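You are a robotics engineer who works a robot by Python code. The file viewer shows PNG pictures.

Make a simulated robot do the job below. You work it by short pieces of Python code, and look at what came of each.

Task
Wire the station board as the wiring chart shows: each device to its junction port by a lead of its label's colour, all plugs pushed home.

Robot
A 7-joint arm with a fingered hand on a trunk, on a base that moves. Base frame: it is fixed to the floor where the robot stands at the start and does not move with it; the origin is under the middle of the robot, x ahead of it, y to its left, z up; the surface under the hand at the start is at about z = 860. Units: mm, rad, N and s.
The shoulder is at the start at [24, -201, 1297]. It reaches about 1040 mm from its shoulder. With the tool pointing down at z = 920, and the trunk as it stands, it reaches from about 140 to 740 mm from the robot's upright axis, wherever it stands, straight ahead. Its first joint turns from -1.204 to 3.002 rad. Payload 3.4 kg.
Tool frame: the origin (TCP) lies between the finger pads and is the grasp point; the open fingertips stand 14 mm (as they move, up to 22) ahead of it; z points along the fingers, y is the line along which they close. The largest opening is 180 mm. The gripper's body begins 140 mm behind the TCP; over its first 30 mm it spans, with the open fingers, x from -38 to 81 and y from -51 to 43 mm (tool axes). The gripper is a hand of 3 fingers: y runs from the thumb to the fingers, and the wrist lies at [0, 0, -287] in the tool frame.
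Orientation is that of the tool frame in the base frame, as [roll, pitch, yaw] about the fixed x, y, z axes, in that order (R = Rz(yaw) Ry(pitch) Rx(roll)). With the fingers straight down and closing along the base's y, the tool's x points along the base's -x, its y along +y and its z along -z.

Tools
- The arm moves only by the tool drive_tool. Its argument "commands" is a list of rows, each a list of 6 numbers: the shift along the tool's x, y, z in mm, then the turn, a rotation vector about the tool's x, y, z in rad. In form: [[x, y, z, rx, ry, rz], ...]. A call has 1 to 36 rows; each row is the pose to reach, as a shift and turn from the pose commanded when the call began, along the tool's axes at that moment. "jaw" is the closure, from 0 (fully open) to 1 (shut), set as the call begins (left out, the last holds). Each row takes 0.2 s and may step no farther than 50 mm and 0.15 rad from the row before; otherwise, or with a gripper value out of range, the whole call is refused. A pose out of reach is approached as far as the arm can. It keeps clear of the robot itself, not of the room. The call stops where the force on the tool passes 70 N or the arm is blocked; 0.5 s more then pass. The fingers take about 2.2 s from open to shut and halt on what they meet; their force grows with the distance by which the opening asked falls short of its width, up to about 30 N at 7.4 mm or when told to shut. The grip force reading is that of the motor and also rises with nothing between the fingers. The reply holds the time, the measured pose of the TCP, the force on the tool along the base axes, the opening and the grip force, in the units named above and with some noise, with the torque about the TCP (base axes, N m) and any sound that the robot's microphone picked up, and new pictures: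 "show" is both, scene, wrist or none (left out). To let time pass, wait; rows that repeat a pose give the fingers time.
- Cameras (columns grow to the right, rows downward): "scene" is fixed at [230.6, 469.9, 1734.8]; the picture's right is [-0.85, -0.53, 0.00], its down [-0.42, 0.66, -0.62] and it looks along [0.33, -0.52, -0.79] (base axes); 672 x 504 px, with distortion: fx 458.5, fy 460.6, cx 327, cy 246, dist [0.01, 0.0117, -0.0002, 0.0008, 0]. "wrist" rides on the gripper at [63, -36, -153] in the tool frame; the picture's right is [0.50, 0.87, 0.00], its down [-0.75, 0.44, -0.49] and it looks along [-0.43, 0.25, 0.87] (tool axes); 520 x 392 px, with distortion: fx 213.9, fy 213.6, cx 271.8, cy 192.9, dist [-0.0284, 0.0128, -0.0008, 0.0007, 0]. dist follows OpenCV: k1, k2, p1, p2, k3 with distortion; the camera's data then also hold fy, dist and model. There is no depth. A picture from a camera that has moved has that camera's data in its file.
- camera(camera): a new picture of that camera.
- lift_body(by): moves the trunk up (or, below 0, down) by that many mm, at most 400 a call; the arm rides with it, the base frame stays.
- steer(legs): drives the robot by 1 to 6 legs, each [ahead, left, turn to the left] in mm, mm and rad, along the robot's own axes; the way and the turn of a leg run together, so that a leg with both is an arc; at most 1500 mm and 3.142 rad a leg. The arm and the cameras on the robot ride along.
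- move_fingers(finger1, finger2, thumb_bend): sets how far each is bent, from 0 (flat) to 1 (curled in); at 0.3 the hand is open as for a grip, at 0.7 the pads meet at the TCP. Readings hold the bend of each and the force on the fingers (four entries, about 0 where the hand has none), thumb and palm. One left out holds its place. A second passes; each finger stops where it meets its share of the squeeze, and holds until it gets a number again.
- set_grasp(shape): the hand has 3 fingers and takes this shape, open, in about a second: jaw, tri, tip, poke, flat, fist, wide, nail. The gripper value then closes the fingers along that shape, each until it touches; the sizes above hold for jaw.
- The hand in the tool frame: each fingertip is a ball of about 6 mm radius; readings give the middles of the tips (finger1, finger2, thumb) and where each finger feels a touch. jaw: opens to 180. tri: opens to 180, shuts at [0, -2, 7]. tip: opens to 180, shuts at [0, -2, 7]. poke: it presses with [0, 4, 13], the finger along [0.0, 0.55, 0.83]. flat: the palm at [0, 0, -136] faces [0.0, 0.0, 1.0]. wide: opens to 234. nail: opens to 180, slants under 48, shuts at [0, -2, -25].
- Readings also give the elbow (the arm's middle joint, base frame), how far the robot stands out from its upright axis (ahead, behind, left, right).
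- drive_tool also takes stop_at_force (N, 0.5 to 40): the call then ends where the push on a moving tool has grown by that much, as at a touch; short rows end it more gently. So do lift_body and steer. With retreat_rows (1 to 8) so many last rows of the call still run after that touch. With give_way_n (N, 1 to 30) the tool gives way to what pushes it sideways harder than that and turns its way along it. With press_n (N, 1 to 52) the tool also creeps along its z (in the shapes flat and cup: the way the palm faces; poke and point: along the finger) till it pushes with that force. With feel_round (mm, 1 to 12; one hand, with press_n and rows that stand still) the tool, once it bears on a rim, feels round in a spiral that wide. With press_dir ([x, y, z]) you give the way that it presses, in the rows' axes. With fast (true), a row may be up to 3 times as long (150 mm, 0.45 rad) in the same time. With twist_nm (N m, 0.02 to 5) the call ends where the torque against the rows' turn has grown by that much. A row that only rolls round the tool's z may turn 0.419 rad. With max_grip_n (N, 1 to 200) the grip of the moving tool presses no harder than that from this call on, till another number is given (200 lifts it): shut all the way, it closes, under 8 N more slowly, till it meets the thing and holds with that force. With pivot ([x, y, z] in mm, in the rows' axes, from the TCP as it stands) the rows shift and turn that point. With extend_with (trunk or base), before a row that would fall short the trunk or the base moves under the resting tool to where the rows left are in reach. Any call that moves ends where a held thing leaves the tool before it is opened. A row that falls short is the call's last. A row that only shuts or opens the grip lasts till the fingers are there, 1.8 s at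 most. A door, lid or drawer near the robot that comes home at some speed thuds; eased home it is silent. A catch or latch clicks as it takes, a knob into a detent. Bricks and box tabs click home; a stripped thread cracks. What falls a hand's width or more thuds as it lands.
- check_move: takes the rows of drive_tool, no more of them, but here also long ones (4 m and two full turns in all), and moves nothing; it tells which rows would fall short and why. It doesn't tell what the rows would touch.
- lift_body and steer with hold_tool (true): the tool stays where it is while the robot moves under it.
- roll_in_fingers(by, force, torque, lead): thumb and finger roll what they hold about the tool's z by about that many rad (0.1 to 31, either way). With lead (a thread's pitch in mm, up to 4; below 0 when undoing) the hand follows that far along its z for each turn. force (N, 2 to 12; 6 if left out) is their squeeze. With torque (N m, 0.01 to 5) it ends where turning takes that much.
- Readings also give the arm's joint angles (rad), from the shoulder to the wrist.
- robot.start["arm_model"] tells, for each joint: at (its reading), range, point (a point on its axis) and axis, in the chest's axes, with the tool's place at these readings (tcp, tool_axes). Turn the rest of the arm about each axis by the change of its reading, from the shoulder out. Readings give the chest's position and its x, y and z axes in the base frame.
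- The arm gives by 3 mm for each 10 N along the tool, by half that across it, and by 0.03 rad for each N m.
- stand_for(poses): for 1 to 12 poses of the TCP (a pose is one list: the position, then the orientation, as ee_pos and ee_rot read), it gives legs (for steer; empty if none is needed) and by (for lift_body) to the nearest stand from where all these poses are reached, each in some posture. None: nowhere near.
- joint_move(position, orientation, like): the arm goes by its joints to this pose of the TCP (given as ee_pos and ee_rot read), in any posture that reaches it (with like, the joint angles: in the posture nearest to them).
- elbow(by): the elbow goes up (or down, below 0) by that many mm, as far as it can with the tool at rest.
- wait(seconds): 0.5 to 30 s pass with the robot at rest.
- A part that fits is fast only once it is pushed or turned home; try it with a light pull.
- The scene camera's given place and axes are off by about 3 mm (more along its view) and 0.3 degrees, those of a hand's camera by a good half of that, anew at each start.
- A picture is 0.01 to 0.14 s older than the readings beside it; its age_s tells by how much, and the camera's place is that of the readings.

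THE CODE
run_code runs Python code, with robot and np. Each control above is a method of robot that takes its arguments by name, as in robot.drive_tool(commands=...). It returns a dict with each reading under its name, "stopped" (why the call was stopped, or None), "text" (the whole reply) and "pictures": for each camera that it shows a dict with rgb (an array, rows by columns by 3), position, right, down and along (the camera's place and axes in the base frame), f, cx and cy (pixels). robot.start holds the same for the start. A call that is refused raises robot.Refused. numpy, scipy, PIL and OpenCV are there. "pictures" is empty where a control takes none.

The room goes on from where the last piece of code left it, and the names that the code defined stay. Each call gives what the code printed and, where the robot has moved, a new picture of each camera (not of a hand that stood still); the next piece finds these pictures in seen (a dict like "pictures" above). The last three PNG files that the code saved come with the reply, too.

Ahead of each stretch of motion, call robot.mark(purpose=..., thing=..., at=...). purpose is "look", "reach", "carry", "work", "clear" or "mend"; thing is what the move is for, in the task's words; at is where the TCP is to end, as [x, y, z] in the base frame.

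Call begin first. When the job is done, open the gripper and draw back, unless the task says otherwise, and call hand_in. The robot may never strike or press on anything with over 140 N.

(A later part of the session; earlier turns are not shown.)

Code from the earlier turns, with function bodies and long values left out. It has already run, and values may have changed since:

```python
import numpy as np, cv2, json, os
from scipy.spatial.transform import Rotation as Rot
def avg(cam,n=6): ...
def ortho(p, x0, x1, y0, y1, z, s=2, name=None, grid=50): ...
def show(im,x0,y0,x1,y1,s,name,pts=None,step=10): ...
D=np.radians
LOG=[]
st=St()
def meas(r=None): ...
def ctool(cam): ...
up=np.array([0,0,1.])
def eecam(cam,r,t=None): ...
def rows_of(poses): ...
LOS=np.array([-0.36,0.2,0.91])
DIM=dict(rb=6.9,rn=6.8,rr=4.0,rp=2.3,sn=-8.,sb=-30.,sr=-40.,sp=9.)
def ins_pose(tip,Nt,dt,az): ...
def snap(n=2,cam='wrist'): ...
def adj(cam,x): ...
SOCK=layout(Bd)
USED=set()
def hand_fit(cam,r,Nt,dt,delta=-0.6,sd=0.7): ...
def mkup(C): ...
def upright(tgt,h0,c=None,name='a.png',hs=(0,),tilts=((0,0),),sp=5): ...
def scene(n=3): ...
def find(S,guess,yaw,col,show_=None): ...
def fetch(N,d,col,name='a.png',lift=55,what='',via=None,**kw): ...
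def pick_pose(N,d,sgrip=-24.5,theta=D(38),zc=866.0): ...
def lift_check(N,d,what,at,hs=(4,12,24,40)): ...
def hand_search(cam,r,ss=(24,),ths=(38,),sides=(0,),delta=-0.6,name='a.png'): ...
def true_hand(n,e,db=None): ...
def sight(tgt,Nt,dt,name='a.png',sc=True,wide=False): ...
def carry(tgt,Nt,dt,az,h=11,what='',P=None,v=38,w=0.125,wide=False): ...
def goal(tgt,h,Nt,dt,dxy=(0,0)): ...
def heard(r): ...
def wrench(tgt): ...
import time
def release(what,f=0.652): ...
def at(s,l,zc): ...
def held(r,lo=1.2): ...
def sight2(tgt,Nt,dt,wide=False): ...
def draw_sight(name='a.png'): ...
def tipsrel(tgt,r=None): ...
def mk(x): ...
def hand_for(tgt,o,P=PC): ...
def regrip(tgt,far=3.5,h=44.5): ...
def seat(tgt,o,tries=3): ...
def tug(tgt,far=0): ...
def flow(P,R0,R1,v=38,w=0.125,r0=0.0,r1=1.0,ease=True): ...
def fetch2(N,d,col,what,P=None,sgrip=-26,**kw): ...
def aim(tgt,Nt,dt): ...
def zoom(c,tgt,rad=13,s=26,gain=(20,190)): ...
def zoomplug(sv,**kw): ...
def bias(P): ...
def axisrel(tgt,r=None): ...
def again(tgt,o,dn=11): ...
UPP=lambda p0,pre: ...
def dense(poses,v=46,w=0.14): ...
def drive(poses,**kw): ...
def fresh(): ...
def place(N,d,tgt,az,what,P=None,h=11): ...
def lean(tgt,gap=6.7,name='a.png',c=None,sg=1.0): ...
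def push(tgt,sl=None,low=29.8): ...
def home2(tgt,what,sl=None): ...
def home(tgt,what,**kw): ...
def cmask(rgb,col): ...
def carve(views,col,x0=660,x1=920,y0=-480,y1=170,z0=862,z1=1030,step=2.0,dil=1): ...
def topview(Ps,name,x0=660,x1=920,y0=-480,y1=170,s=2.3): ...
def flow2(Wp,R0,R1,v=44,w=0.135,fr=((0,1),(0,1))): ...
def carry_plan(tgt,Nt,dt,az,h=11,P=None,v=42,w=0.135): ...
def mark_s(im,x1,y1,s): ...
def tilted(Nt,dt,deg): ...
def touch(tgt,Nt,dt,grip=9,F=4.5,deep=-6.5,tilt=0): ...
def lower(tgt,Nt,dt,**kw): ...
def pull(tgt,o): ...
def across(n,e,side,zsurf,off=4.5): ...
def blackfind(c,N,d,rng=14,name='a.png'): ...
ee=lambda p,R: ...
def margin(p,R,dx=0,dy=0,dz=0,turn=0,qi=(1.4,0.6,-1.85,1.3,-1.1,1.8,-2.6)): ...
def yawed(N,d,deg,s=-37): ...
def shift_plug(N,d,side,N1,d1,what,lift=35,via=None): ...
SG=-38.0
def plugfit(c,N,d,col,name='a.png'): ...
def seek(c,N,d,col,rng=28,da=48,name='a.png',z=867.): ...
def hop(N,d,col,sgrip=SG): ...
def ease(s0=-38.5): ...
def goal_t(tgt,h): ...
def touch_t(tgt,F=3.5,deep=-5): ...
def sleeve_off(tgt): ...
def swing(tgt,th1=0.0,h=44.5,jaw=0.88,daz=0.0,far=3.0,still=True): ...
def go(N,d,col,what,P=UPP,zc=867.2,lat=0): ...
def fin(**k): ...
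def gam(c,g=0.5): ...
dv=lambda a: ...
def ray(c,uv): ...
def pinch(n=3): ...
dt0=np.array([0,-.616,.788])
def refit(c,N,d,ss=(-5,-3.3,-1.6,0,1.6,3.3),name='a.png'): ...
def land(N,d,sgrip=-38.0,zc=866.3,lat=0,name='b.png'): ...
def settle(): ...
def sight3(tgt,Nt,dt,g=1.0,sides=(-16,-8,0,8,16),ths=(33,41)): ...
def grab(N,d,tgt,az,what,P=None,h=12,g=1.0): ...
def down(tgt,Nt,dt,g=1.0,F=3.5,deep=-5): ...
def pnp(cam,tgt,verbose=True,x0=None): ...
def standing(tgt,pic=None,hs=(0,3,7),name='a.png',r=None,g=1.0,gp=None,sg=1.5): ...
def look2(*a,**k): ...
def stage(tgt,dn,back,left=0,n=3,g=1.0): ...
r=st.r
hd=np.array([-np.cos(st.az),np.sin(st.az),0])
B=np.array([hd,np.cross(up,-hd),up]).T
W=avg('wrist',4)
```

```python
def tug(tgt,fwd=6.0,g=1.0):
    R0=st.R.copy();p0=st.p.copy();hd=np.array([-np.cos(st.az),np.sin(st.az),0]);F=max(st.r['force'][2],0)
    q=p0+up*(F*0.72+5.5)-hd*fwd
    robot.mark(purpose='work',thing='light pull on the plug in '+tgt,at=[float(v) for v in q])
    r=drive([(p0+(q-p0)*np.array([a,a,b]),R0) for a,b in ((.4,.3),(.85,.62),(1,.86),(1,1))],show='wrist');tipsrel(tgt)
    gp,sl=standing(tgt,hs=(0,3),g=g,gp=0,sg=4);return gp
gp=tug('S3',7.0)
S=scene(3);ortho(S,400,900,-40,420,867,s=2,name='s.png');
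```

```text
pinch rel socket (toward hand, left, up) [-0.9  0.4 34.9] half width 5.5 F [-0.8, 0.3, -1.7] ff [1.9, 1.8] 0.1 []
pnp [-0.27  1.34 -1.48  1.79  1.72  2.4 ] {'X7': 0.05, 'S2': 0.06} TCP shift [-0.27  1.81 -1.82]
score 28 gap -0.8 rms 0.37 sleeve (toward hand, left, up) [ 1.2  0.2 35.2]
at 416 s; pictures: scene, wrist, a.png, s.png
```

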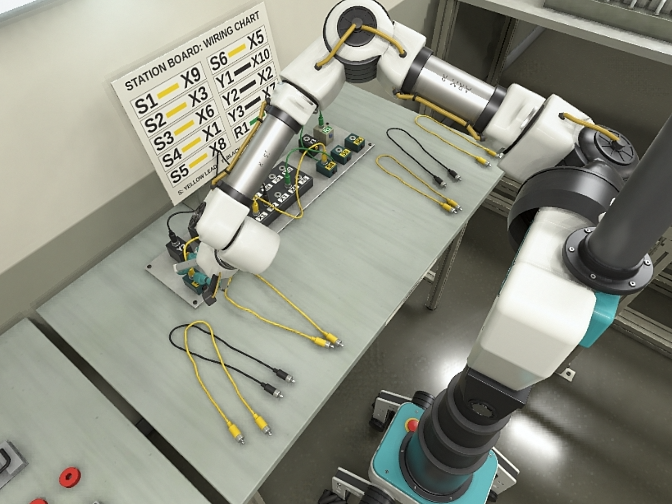

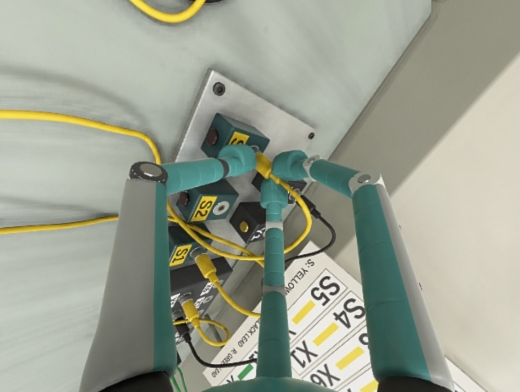

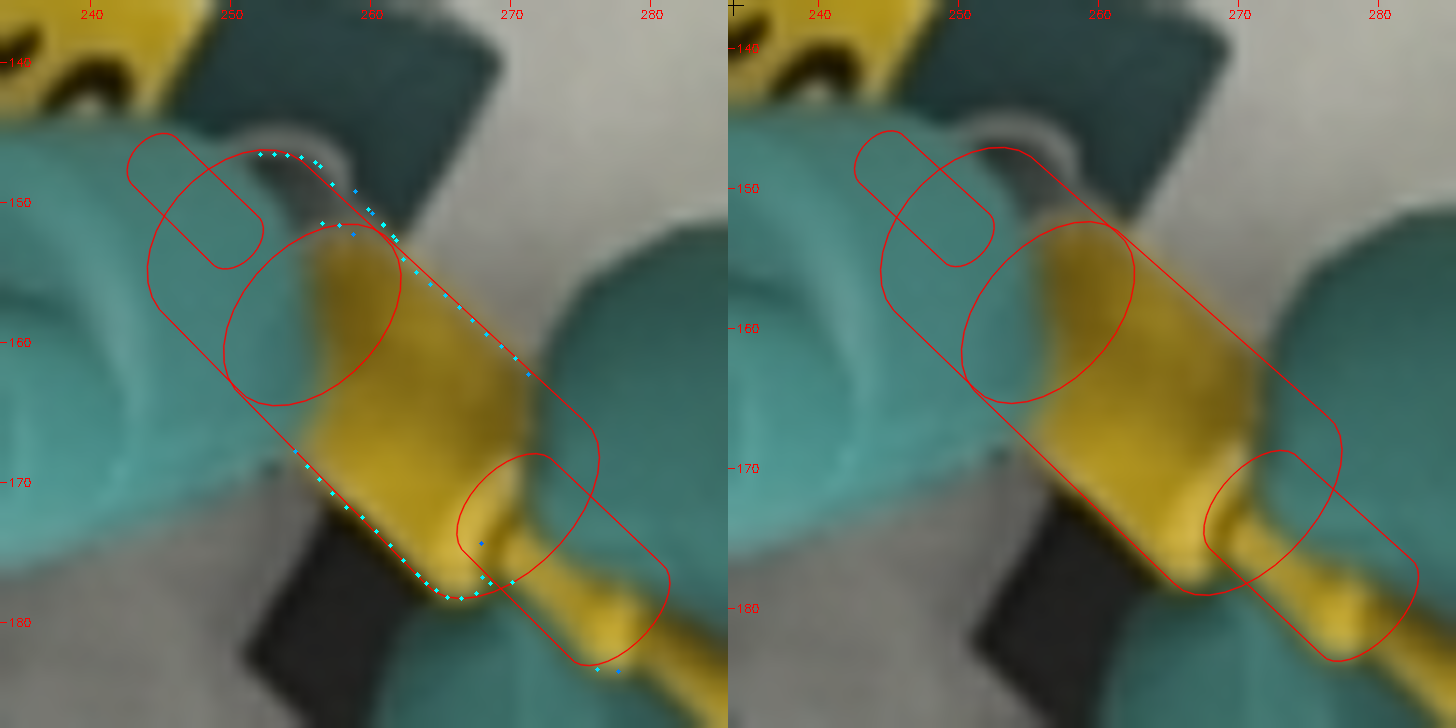

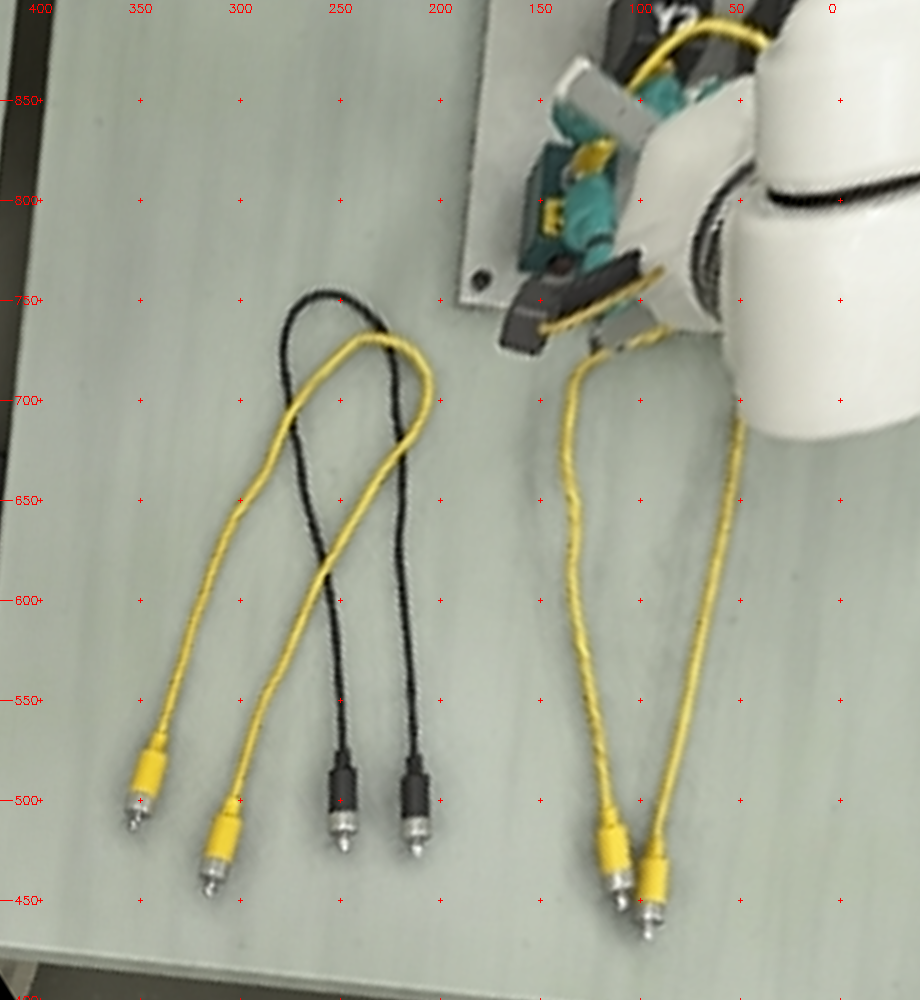

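```python
USED.add('S3')
c=snap(3);c=adj(c,st.x);show(c['rgb'].astype(np.uint8),140,170,350,392,4,'a.png');show(S['rgb'].astype(np.uint8),200,130,340,250,7,'b.png')
for nm,(x,y,a) in dict(L3a=(452,110,10),L4a=(438,94,-8)).items():
    n,e=seek(S,np.array([x,y,867.]),dv(a),'y',rng=6,da=15,name=None);globals()[nm]=(n,e)
Nt0=np.array([0,4.2,7.3])+np.array([0,-.616,.788])*38
print('pick',margin(*pick_pose(*L3a,sgrip=SG,zc=867.2)))
for tg in ('X6','X9'):
  for az in (-30,-12,10,30,45): print(tg,az,margin(*ins_pose(SOCK[tg],Nt0,dt0,D(az)),qi=st.r['joint angles']))
```

```text
plug [454.7 110.1 867. ] yaw 8.0 match 34 rms 0.40 n=143 moved [2.7 0.1]
plug [438.7  95.8 867. ] yaw -4.8 match 35 rms 0.30 n=142 moved [0.7 1.8]
pick (0.35, 6, 0.0, array([ 1.48,  0.04, -2.17,  1.07, -0.72,  1.66, -2.45]), array([ 562., -135., 1212.]))
X6 -30 (0.19, 7, 0.1, array([ 1.88,  0.81, -2.22,  1.61, -1.6 ,  0.48, -2.81]), array([ 459., -406., 1336.]))
X6 -12 (0.35, 3, 0.0, array([ 1.93,  0.7 , -2.22,  1.71, -1.99,  0.68, -2.06]), array([ 481., -373., 1359.]))
X6 10 (0.35, 3, 0.0, array([ 1.94,  0.52, -2.22,  1.69, -2.06,  0.96, -1.55]), array([ 514., -313., 1375.]))
X6 30 (0.35, 3, 0.0, array([ 1.92,  0.35, -2.22,  1.55, -1.94,  1.16, -1.28]), array([ 538., -253., 1375.]))
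X6 45 (0.36, 3, 0.0, array([ 1.88,  0.25, -2.2 ,  1.38, -1.83,  1.3 , -1.16]), array([ 551., -214., 1363.]))
X9 -30 (-0.4, 3, 0.2, array([ 2.3 ,  0.48, -2.97,  1.69, -2.66, -0.14, -1.36]), array([ 464., -317., 1472.]))
X9 -12 (0.35, 3, 0.0, array([ 1.93,  1.  , -2.22,  1.71, -1.88,  0.62, -2.44]), array([ 405., -454., 1331.]))
X9 10 (0.35, 3, 0.0, array([ 1.95,  0.83, -2.22,  1.77, -2.11,  0.9 , -1.76]), array([ 449., -412., 1353.]))
X9 30 (0.35, 3, 0.0, array([ 1.94,  0.66, -2.22,  1.68, -2.06,  1.12, -1.4 ]), array([ 490., -359., 1364.]))
X9 45 (0.35, 3, 0.0, array([ 1.91,  0.53, -2.22,  1.55, -1.96,  1.26, -1.22]), array([ 515., -317., 1363.]))
at 416 s; pictures: a.png, b.png
```

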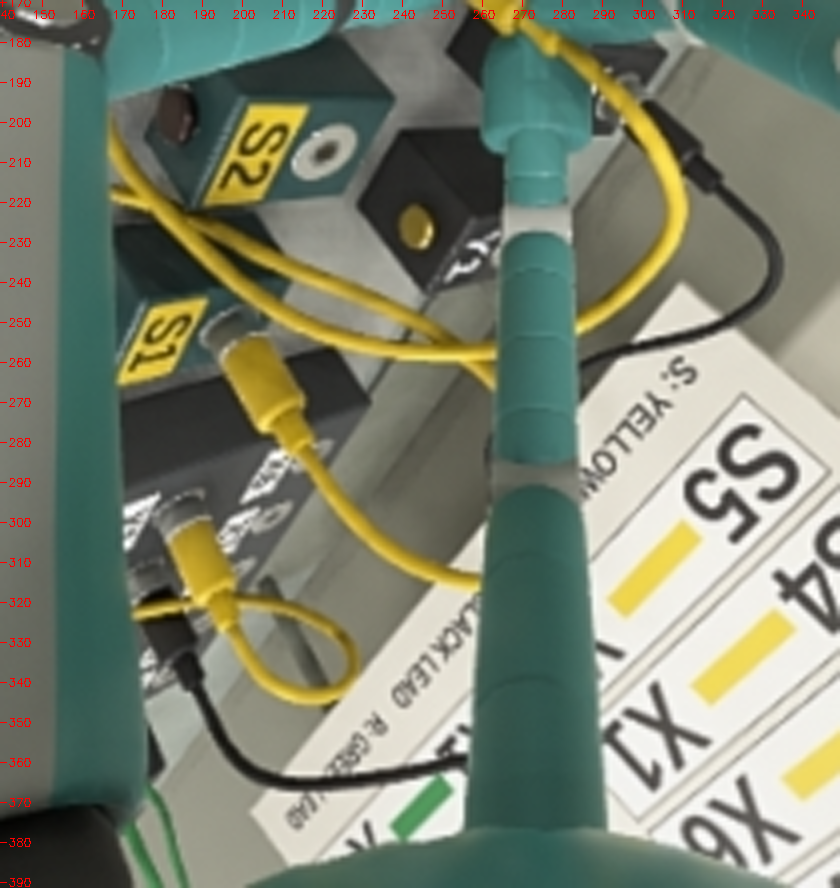

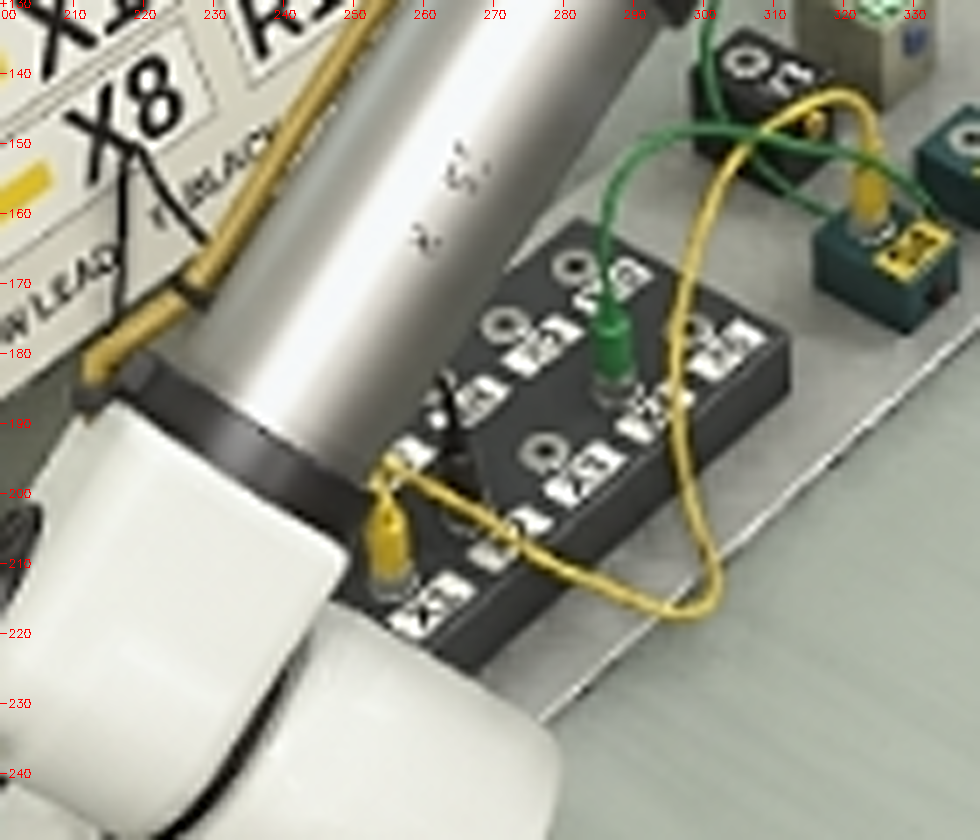

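```python
def fetch3(N,d,col,what,P=None):
    st.p,st.R=meas();pp,Rp=pick_pose(N,d,sgrip=SG,zc=867.2);pre=pp-Rp@LOS*26+up*4
    P=P(st.p,pre) if P else [st.p-st.R[:,2]*90+up*45,pre+[70,0,130]]
    ps=flow([st.p]+P+[pre],st.R,Rp,v=44,w=0.14,r0=0.14,r1=0.95)
    t=robot.check_move(commands=rows_of(ps+[(pp,Rp)]))['text']
    if 'every row is in reach' not in t: print(t);return None,None
    robot.mark(purpose='reach',thing=what,at=[float(v) for v in pp])
    r=drive(ps,show='both');print('hover',r['time'],r['stopped'],r['ee_pos'],r['force'],'q',r['joint angles'])
    c=eecam(r['pictures']['wrist'],r);st.cam=c;n,e=seek(c,N,d,col,rng=18,da=25,name=None);return refit(c,n,e)
N,d=L3a
release('yellow plug in S3',0.662)
N0=N;N,d=fetch3(N,d,'y','second plug of the yellow lead from S3')
```

```text
open [[12.8, 8.1, 7.0], [-13.0, 8.5, 6.2], [-0.6, -22.7, 6.8]] [0.0, 0.1, 0.0, 0.0, 0.0, 0.0]
hover 420.6 None [509.0, 127.8, 900.6] [0.2, -0.9, 0.2] q [1.428, 0.017, -2.019, 0.977, -0.819, 1.77, -2.402]
plug [451.8 107.  867. ] yaw 8.4 match 32 rms 0.31 n=90 moved [-2.9 -3. ]
plug [455.5 107.8 867. ] yaw 8.0 score 71 rms 0.31 n=106 moved [3.7 0.8] others [('70', 0.3), ('69', 0.4), ('61', 3.5), ('59', 3.7), ('37', 7.5)]
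at 421 s; pictures: scene, wrist, a.png
```

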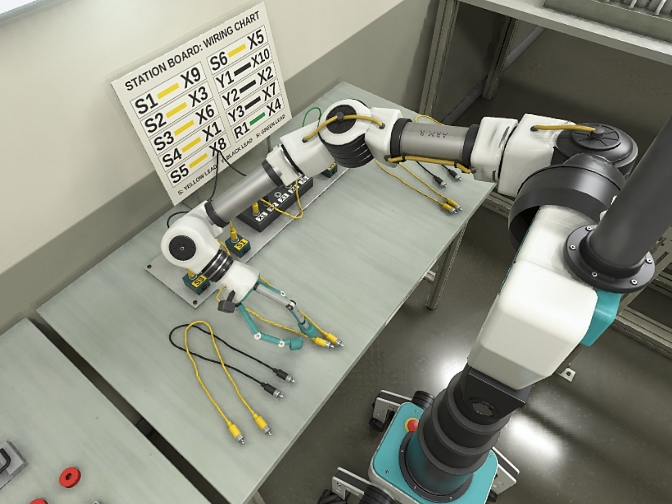

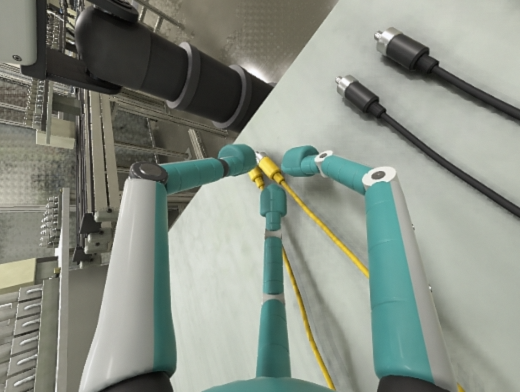

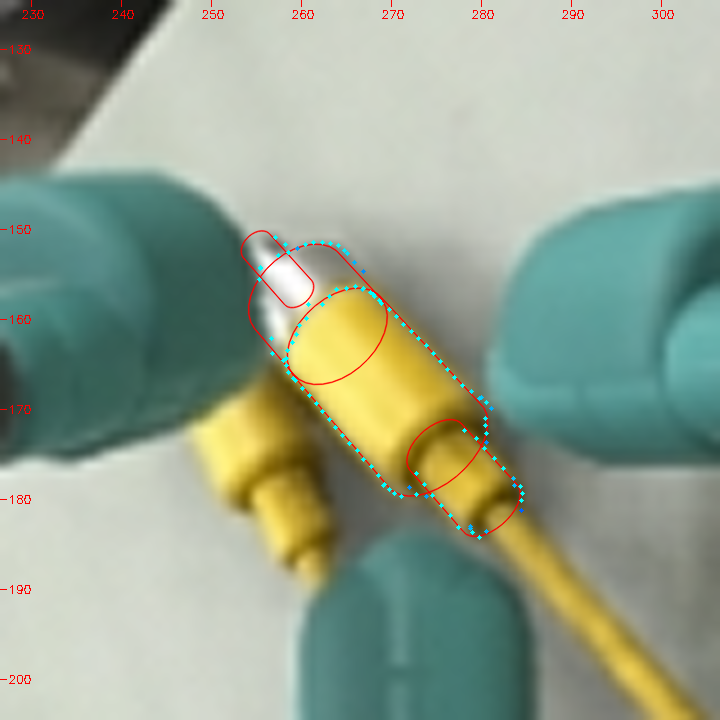

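```python
def sight3(tgt,Nt,dt,g=1.0,sides=(-16,-8,0,8,16),ths=(33,41)):
    t0=time.time();r=st.r;cam=eecam(gam(r['pictures']['wrist'],g),r)
    P=np.mean(r['fingertips'][:2],0);s0=(Nt-P)@dt
    n,e,E=hand_search(cam,r,ss=(s0,),ths=ths,sides=sides,name=None)
    c,o,EE=pnp(eecam(r['pictures']['wrist'],r),tgt,x0=np.array([0,1.2,-0.8,2.2,0,2.5]));st.x0=st.x.copy();p,R=ctool(c)
    n2,_=true_hand(n,e);tip=p+R@(n2+e*DIM['sp']);print('tip - socket',(tip-SOCK[tgt]).round(1),'pin dir',(R@e).round(3),'%.1f s'%(time.time()-t0))
    st.cam=c;st.ps,st.Rs=st.p.copy(),st.R.copy();st.pt,st.Rt=p,R;st.dp=p-meas()[0]
    st.err=tip-SOCK[tgt];st.tilt=np.degrees(np.arccos(-(R@e)[2]));st.nE=len(E[0]);st.nring=len(o)
    st.sv=(gam(c,g),p,R,n,e,n2,E,tgt,r);return n,e
def okland(): return abs(st.T[:2,1].mean())<3.0 and -41<st.T[:2,0].mean()<-35.5 and st.r['force'][2]<7 and st.T[:2,2].max()<2.5
N,d=land(N,d,zc=865.3,lat=1.0)
Nt=None
if okland():
    P=dict(via=[(530,102,955),(655,25,1045),(790,-58,1040)],fr=((0,.03,.85,1),(0,0,1,1)))
    Nt,dt=grab(N,d,'X6',D(32),'second plug of the yellow lead from S3, to X6',P=P)
```

```text
landed 422.0 [493.9, 113.5, 876.9] [1.4, 0.5, 3.0] [1.6, 1.5] [[11.0, 10.7, 14.1], [-10.8, 10.5, 14.4], None]
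plug [456.  108.2 867. ] yaw 7.9 score 66 rms 0.33 n=94 moved [0.5 0.4] others [('65', 0.1), ('64', -0.1), ('62', 0.2), ('53', 1.9)]
tips in plug frame [[-36.7, 13.3, -0.3], [-37.2, -13.3, -0.3], [-18.9, -0.6, 23.6]]
   423.4 [0.69, 0.68, 0.63] [3.3, 3.7] [[8.2, 4.9, 7.6], [-8.8, 5.0, 7.8]] [[3.8, 3.4, 7.7], [-5.3, 5.2, 8.4], None] z [867.  866.8] Fz 1.56
half width 8.5 centre -0.3 tips z [867.  866.8] landing z 866.7
expected side 0
carried 427.5 None [834.2, -77.4, 961.9] ff [3.4, 3.3, 0.0, 0.0, 0.1, 0.1] [[7.2, 2.1, 7.1], [-8.9, 8.8, 8.2], [-0.6, -22.7, 6.8]] [[2.4, 5.2, 7.0], [-5.1, 6.7, 8.6], None] q [1.937, 0.314, -2.21, 1.525, -1.901, 1.196, -1.279]
score 37 N [-12.8  -16.28  32.41] theta 40.3 side -19.6 tip [-16.16 -22.37  39.59] off x -0.2 n -0.5 s -35.0 rms 0.28 n=53
score 32 N [-12.29 -19.32  30.47] theta 46.5 side -18.4 tip [-15.46 -26.2   37.  ] off x -0.2 n -0.5 s -35.6 rms 0.27 n=50
score 11 N [  3.48 -13.54  41.67] theta 28.1 side 6.4 tip [  4.59 -18.23  50.43] off x -0.0 n -0.7 s -39.2 rms 0.31 n=29
pnp [ 0.91  1.33 -0.98  3.97 -1.28  3.53] {'X6': 0.09, 'X3': 0.05, 'X8': 0.09, 'X10': 0.04} TCP shift [ 1.45  1.97 -1.36]
tip - socket [-8.5 -8.6 15.2] pin dir [-0.21 -0.27 -0.94] 2.5 s
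at 427 s; pictures: scene, wrist, b.png, a.png
```

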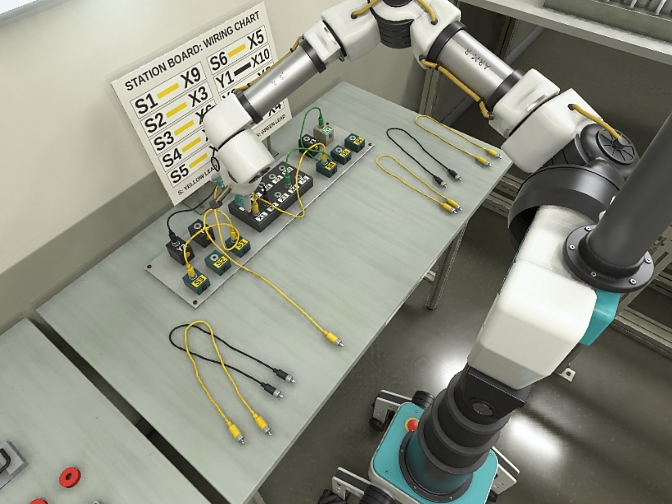

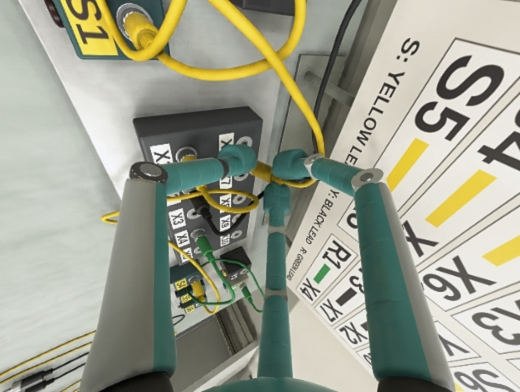

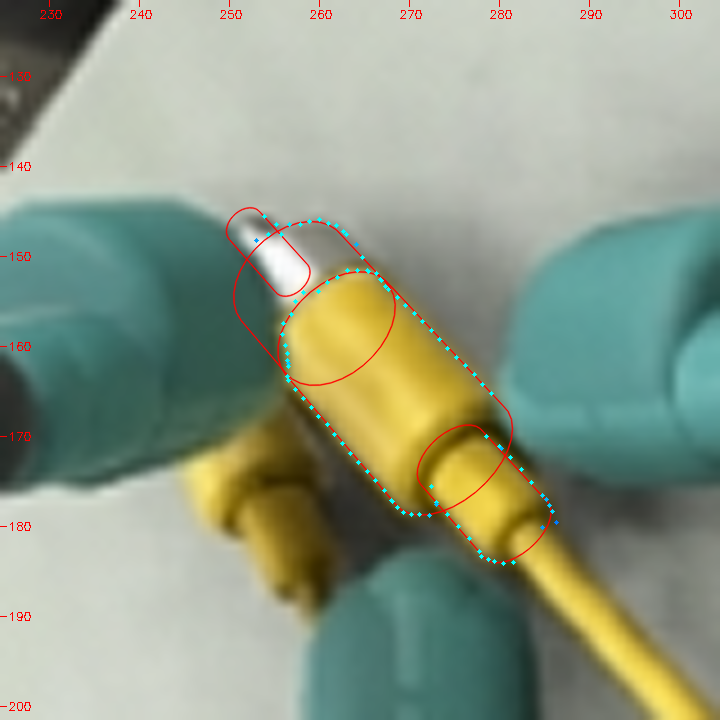

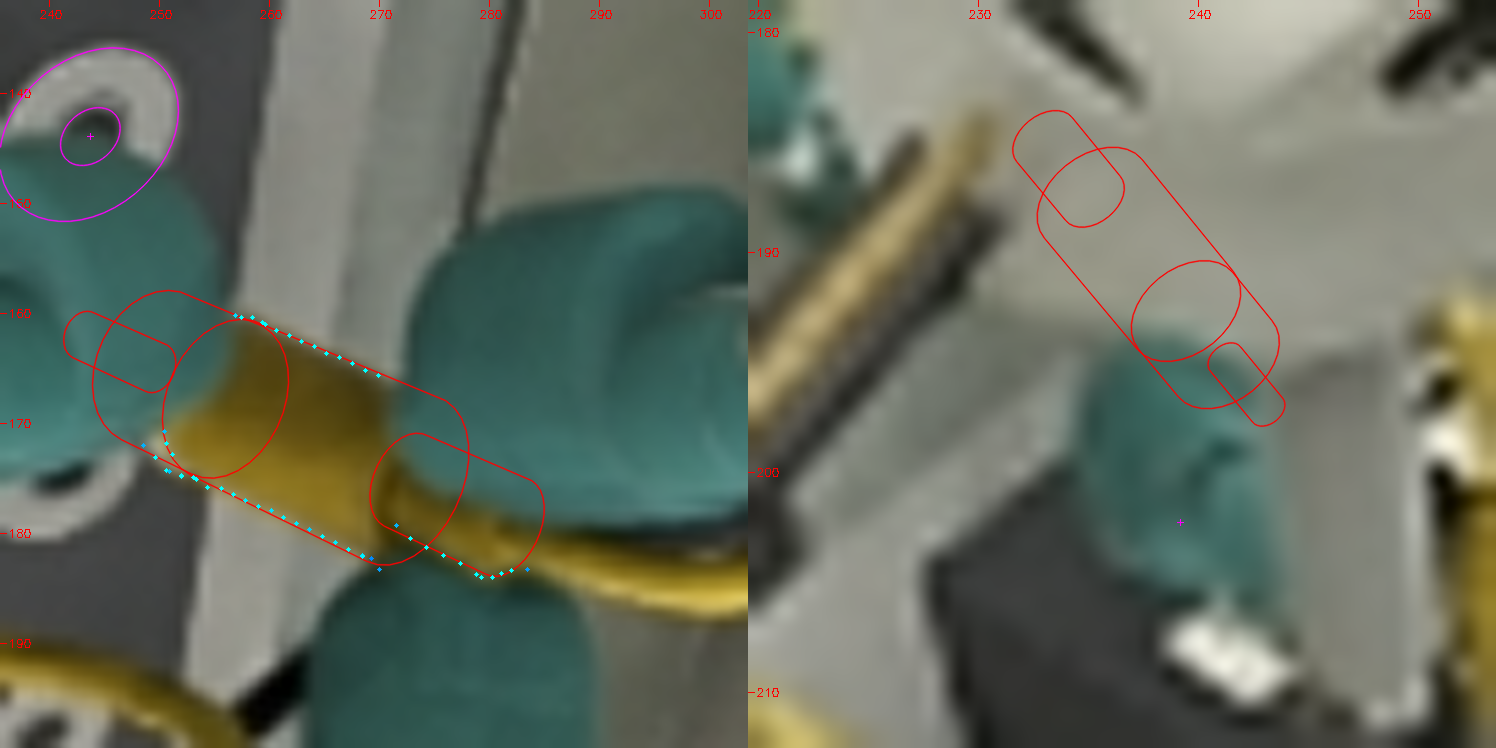

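```python
show(seen['scene']['rgb'],160,170,300,300,7,'c.png')
def down(tgt,Nt,dt,g=1.0,F=3.5,deep=-5,hs=None):
    hs=hs or [h for h in (9,5.5,2.8,0.9,-0.6,-2,-3.4,-5) if h<st.err[2]-1 and h>=deep]
    if np.linalg.norm(st.err[:2])>4 and hs[0]<5: hs=[5.0]+hs
    ps=[goal(tgt,h,Nt,dt) for h in hs]
    p0,R0=st.p.copy(),st.R.copy();rv=Rot.from_matrix(R0.T@ps[0][1]).as_rotvec();n=int(np.linalg.norm(rv)/0.12)+1
    ps=[(p0+(ps[0][0]-p0)*k/n+up*0.7,R0@Rot.from_rotvec(rv*k/n).as_matrix()) for k in range(1,n)]+ps
    t=robot.check_move(commands=rows_of(dense(ps+[(ps[-1][0]-up*20,ps[-1][1])],49,0.147)))['text']
    if 'every row is in reach' not in t:print(t);return
    robot.mark(purpose='carry',thing='plug into '+tgt,at=[float(v) for v in ps[-1][0]])
    r=drive(ps,stop_at_force=F,max_grip_n=9,show='wrist');print('touched',r['time'],r['stopped'] and r['stopped'][:17],r['ee_pos'],'F',r['force'],'ff',r['finger forces'],r['fingertips'])
    p,R=meas();n2,e=true_hand(Nt,dt);st.tip=p+st.dp+R@(n2+e*DIM['sp'])-SOCK[tgt];print('tip - socket by the readings',st.tip.round(1),heard(r));st.o=tipsrel(tgt)
    # the plug in the hand again
    cam=eecam(r['pictures']['wrist'],r);th=np.degrees(np.arctan2(-dt[1],dt[2]));sd=np.degrees(np.arcsin(dt[0]));s0=(Nt-np.mean(r['fingertips'][:2],0))@dt
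    n,e,E=hand_search(gam(cam,g),r,ss=(s0,),ths=(th-2,th+2),sides=(sd-3,sd+3),name='b.png')
    c,o,EE=pnp(cam,tgt,x0=st.x0);st.cam=c;p,R=ctool(c);n2,_=true_hand(n,e);st.tip2=p+R@(n2+e*DIM['sp'])-SOCK[tgt]
    hd=np.array([-np.cos(st.az),np.sin(st.az),0]);B=np.array([hd,np.cross(up,-hd),up]).T;st.sl=(p+R@(n2-e*36)-SOCK[tgt])@B
    print('by the picture: tip (toward hand, left, up)',(st.tip2@B).round(1),'sleeve',st.sl.round(1))
    st.sv2=(gam(c,g),p,R,n,e,n2,E,tgt,r);sv,st.sv=st.sv,st.sv2;draw_sight('b.png');st.sv=sv;return r
r=down('X6',Nt,dt)
```

```text
touched 430.8 stopped in row 12 [835.7, -79.2, 945.0] F [-0.4, 0.4, 2.5] ff [3.4, 3.5, 0.0, 0.1, 0.0, 0.1] [[7.2, 2.1, 7.1], [-7.5, 11.8, 8.5], [-0.6, -22.7, 6.8]]
tip - socket by the readings [ 0.4  0.1 -4.5] []
   pinch rel socket (toward hand, left, up) [-2.5  0.1 41.9] half width 7.3 F [-0.4, 0.4, 2.5] ff [3.4, 3.5] 0.0 []
score 34 N [-12.12 -15.95  30.17] theta 44.3 side -20.1 tip [-15.56 -22.51  36.88] off x -0.2 n -0.7 s -34.2 rms 0.34 n=52
score 33 N [-11.52 -18.13  28.21] theta 49.7 side -19.1 tip [-14.79 -25.33  34.32] off x -0.2 n -0.6 s -34.3 rms 0.25 n=48
score 33 N [-11.31 -18.58  27.89] theta 50.6 side -18.6 tip [-14.51 -25.91  33.9 ] off x -0.2 n -0.6 s -34.3 rms 0.30 n=51
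pnp [ 0.77  0.86 -0.54  2.59 -1.27  3.08] {'X7': 0.04} TCP shift [ 1.27  1.3  -0.78]
by the picture: tip (toward hand, left, up) [ 1.3  0.4 -1.8] sleeve [-1.9 -0.4 44.1]
at 431 s; pictures: scene, wrist, c.png, b.png
```

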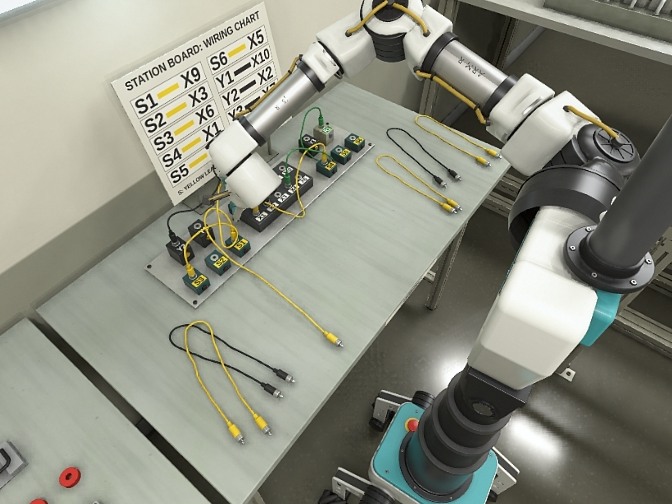

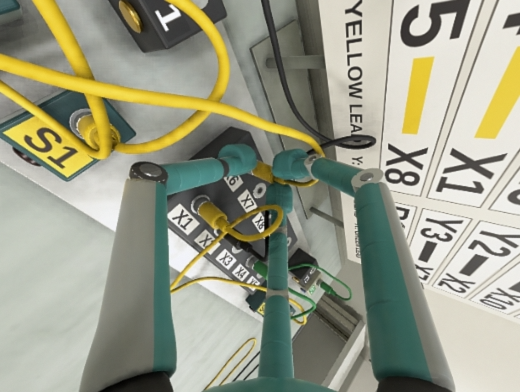

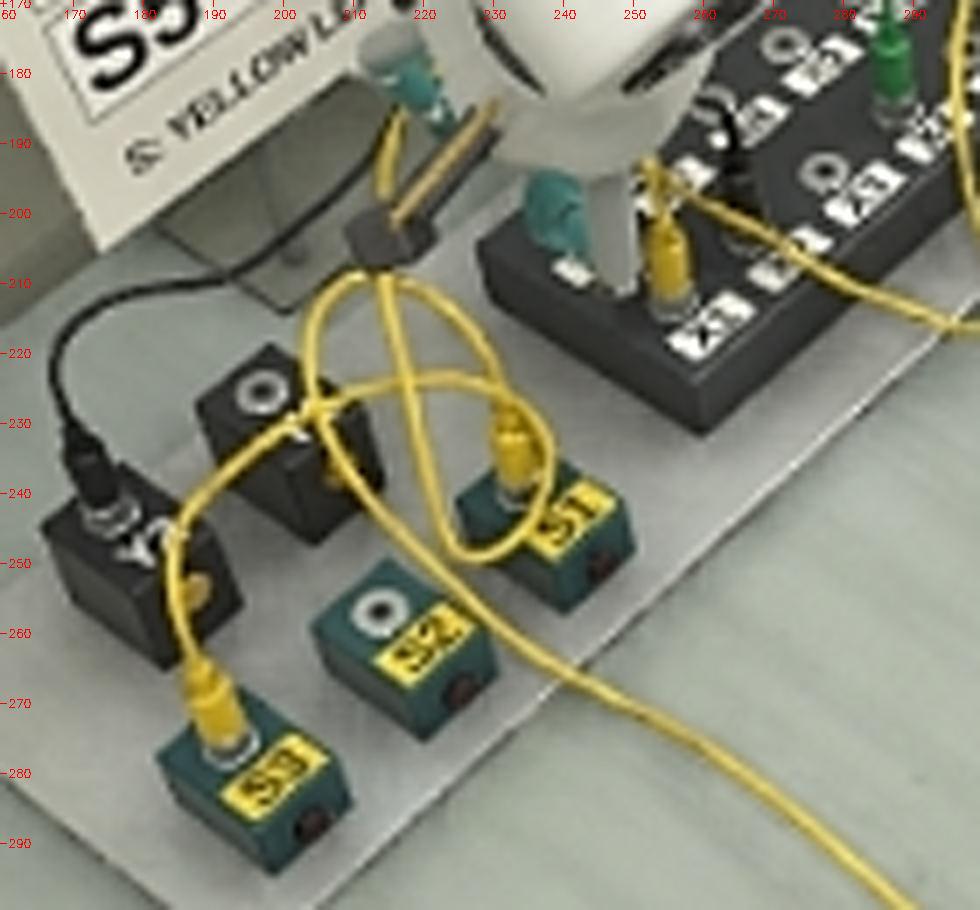

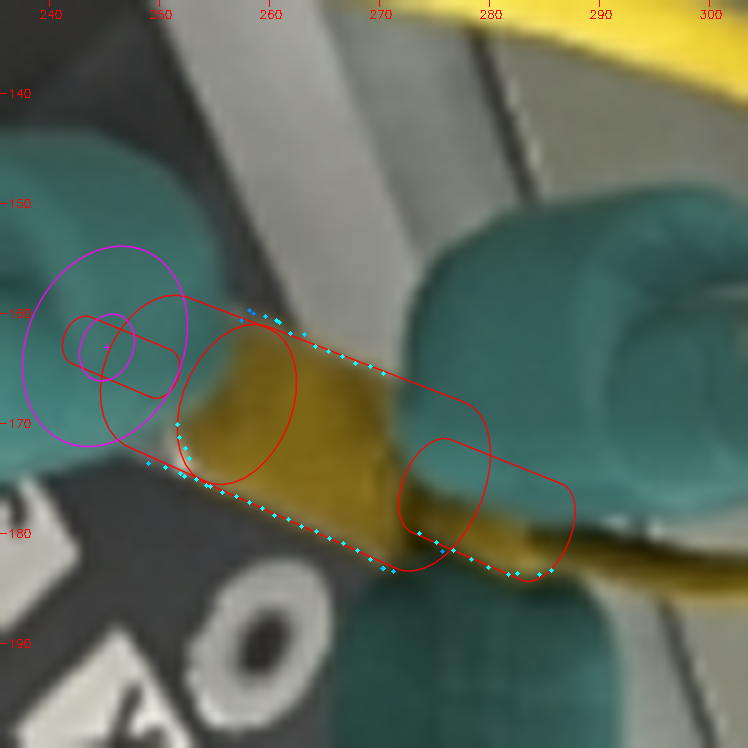

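```python
robot.mark(purpose='work',thing='press the yellow plug home in X6',at=[float(v) for v in st.p-up*14])
o=stage('X6',9.0,3.6,left=0.0);print(st.r['touch'])
```

```text
432.0 None [[9.1, 3.7, 7.0], [-5.6, 13.1, 8.3]]
   pinch rel socket (toward hand, left, up) [-0.   0.2 38. ] half width 7.3 F [0.1, 0.0, 8.6] ff [5.3, 5.1] 0.0 []
pnp [ 1.93  1.65 -0.77  4.05 -2.45  3.34] {'X7': 0.13, 'X10': 0.11} TCP shift [ 2.59  2.26 -1.12]
score 36 gap 4.1 rms 0.41 sleeve (toward hand, left, up) [-2.  -0.2 40. ]
[[6.0, 6.0, 8.9], [-3.2, 10.0, 9.7], None]
at 432 s; pictures: scene, wrist, a.png
```

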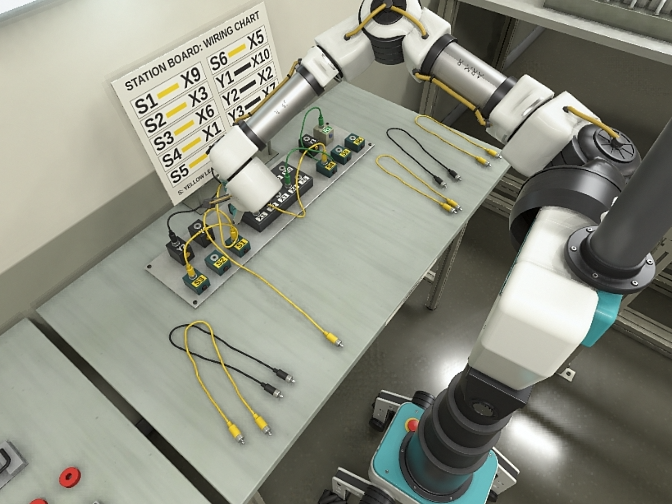

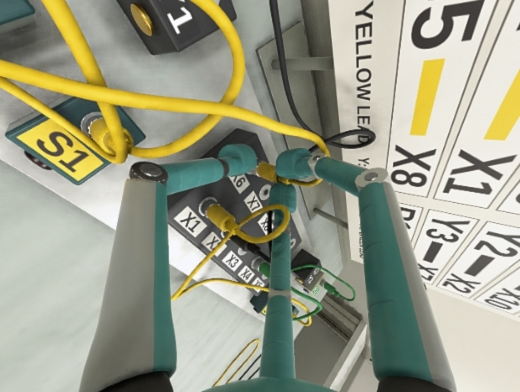

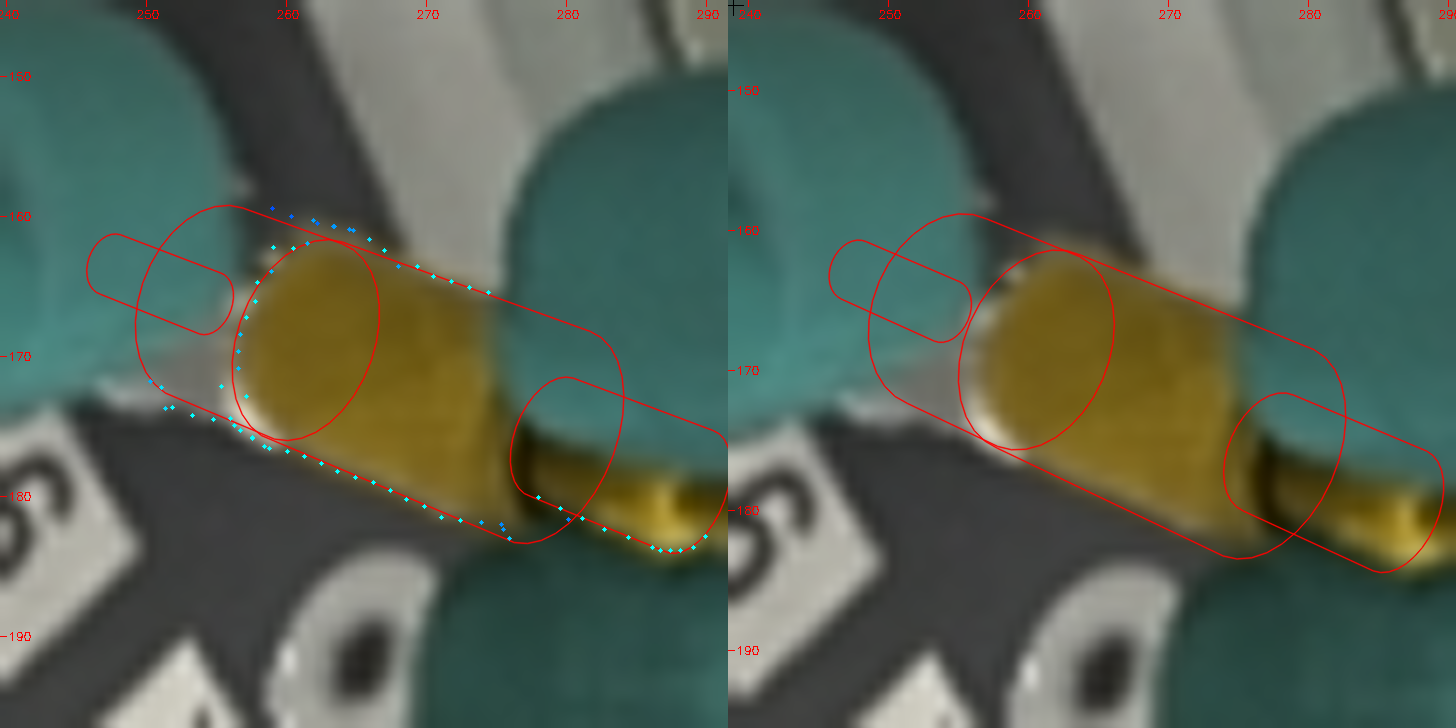

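```python
o=stage('X6',8.5,2.6,left=0.0,n=4)
if st.snap and abs(st.gap)<1.3 and st.r['force'][2]>7.5:
    gp=tug('X6',6.5)
    S=scene(3);ortho(S,400,950,-160,260,867,s=2,name='s.png')
```

```text
433.1 None [[10.3, 5.3, 8.3], [-4.4, 14.7, 8.4]]
   pinch rel socket (toward hand, left, up) [ 0.   0.8 31.9] half width 7.4 F [0.4, 0.7, 10.8] ff [7.3, 5.4] 0.0 ['heard: snap']
pnp [ 1.41  1.14 -0.37  1.97 -2.12  4.75] {'X10': 0.06} TCP shift [ 2.2   1.61 -0.49]
score 44 gap 0.1 rms 0.32 sleeve (toward hand, left, up) [ 0.   0.3 36.1]
   pinch rel socket (toward hand, left, up) [-0.5 -0.6 34.9] half width 7.0 F [-0.8, 1.0, -0.7] ff [3.1, 2.7] 0.1 []
pnp [ 1.1   1.14 -0.55  2.5  -1.68  3.95] {'X10': 0.04} TCP shift [ 1.75  1.62 -0.76]
score 33 gap 2.7 rms 0.34 sleeve (toward hand, left, up) [ 1.6  1.  38.7]
at 435 s; pictures: scene, wrist, a.png, s.png
```

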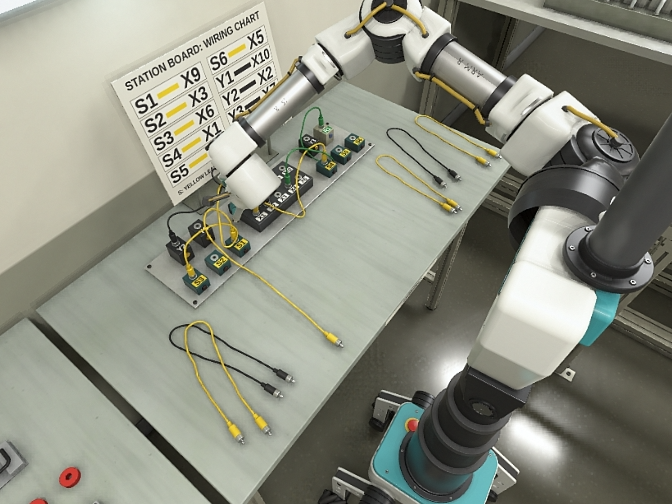

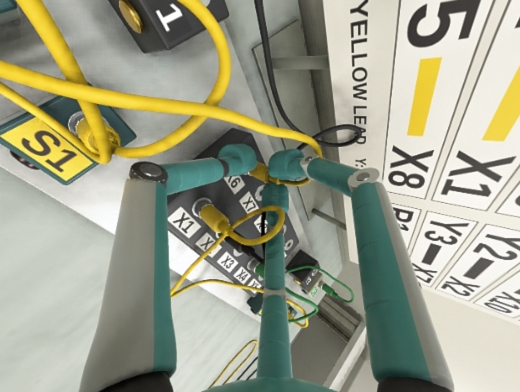

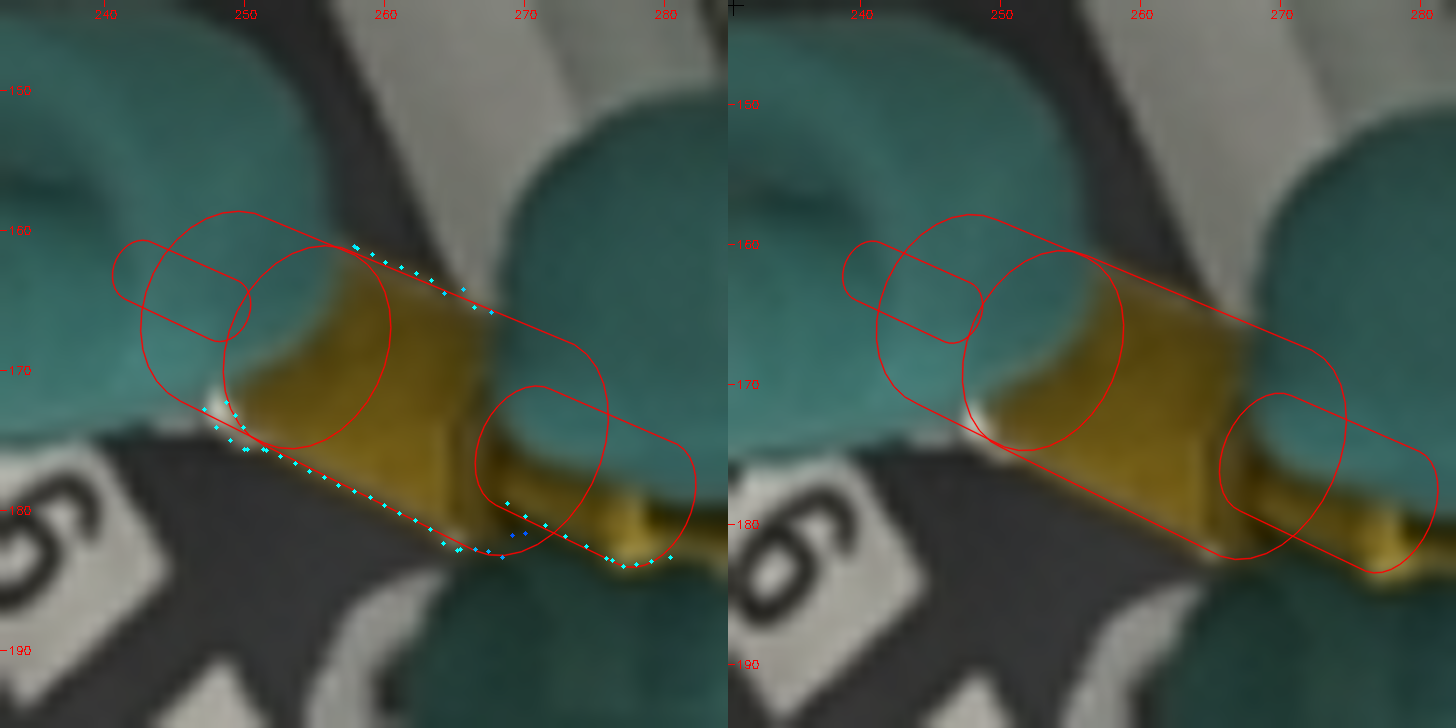

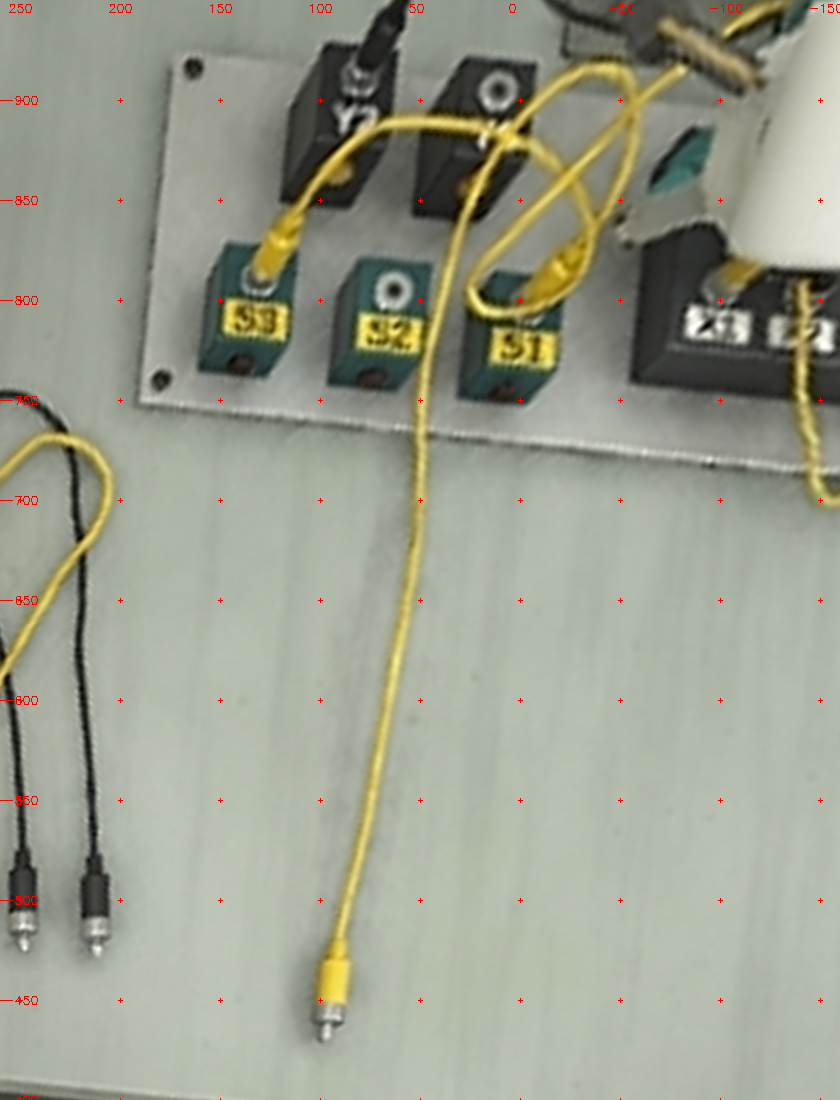

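```python
hd=np.array([-np.cos(st.az),np.sin(st.az),0]);p0,R0=st.p.copy(),st.R.copy()
r=drive([(p0+up*2-hd*0.3,R0),(p0+up*3.5-hd*0.6,R0)],show='wrist');tipsrel('X6');print(r['fingertips'])
W=avg('wrist',4);standing('X6',pic=W,hs=(0,3),gp=0,sg=4,g=0.8)
```

```text
pinch rel socket (toward hand, left, up) [-0.7 -0.4 36.8] half width 7.1 F [-1.0, 0.7, -2.0] ff [3.3, 2.4] 0.0 []
[[4.7, -0.7, 5.8], [-9.5, 6.3, 9.0], [-0.6, -22.7, 6.8]]
pnp [ 1.    1.12 -0.56  2.49 -1.55  3.69] {'X10': 0.03} TCP shift [ 1.61  1.59 -0.77]
score 31 gap 0.9 rms 0.33 sleeve (toward hand, left, up) [-0.  -0.4 36.9]
at 435 s; pictures: scene, wrist, a.png
```

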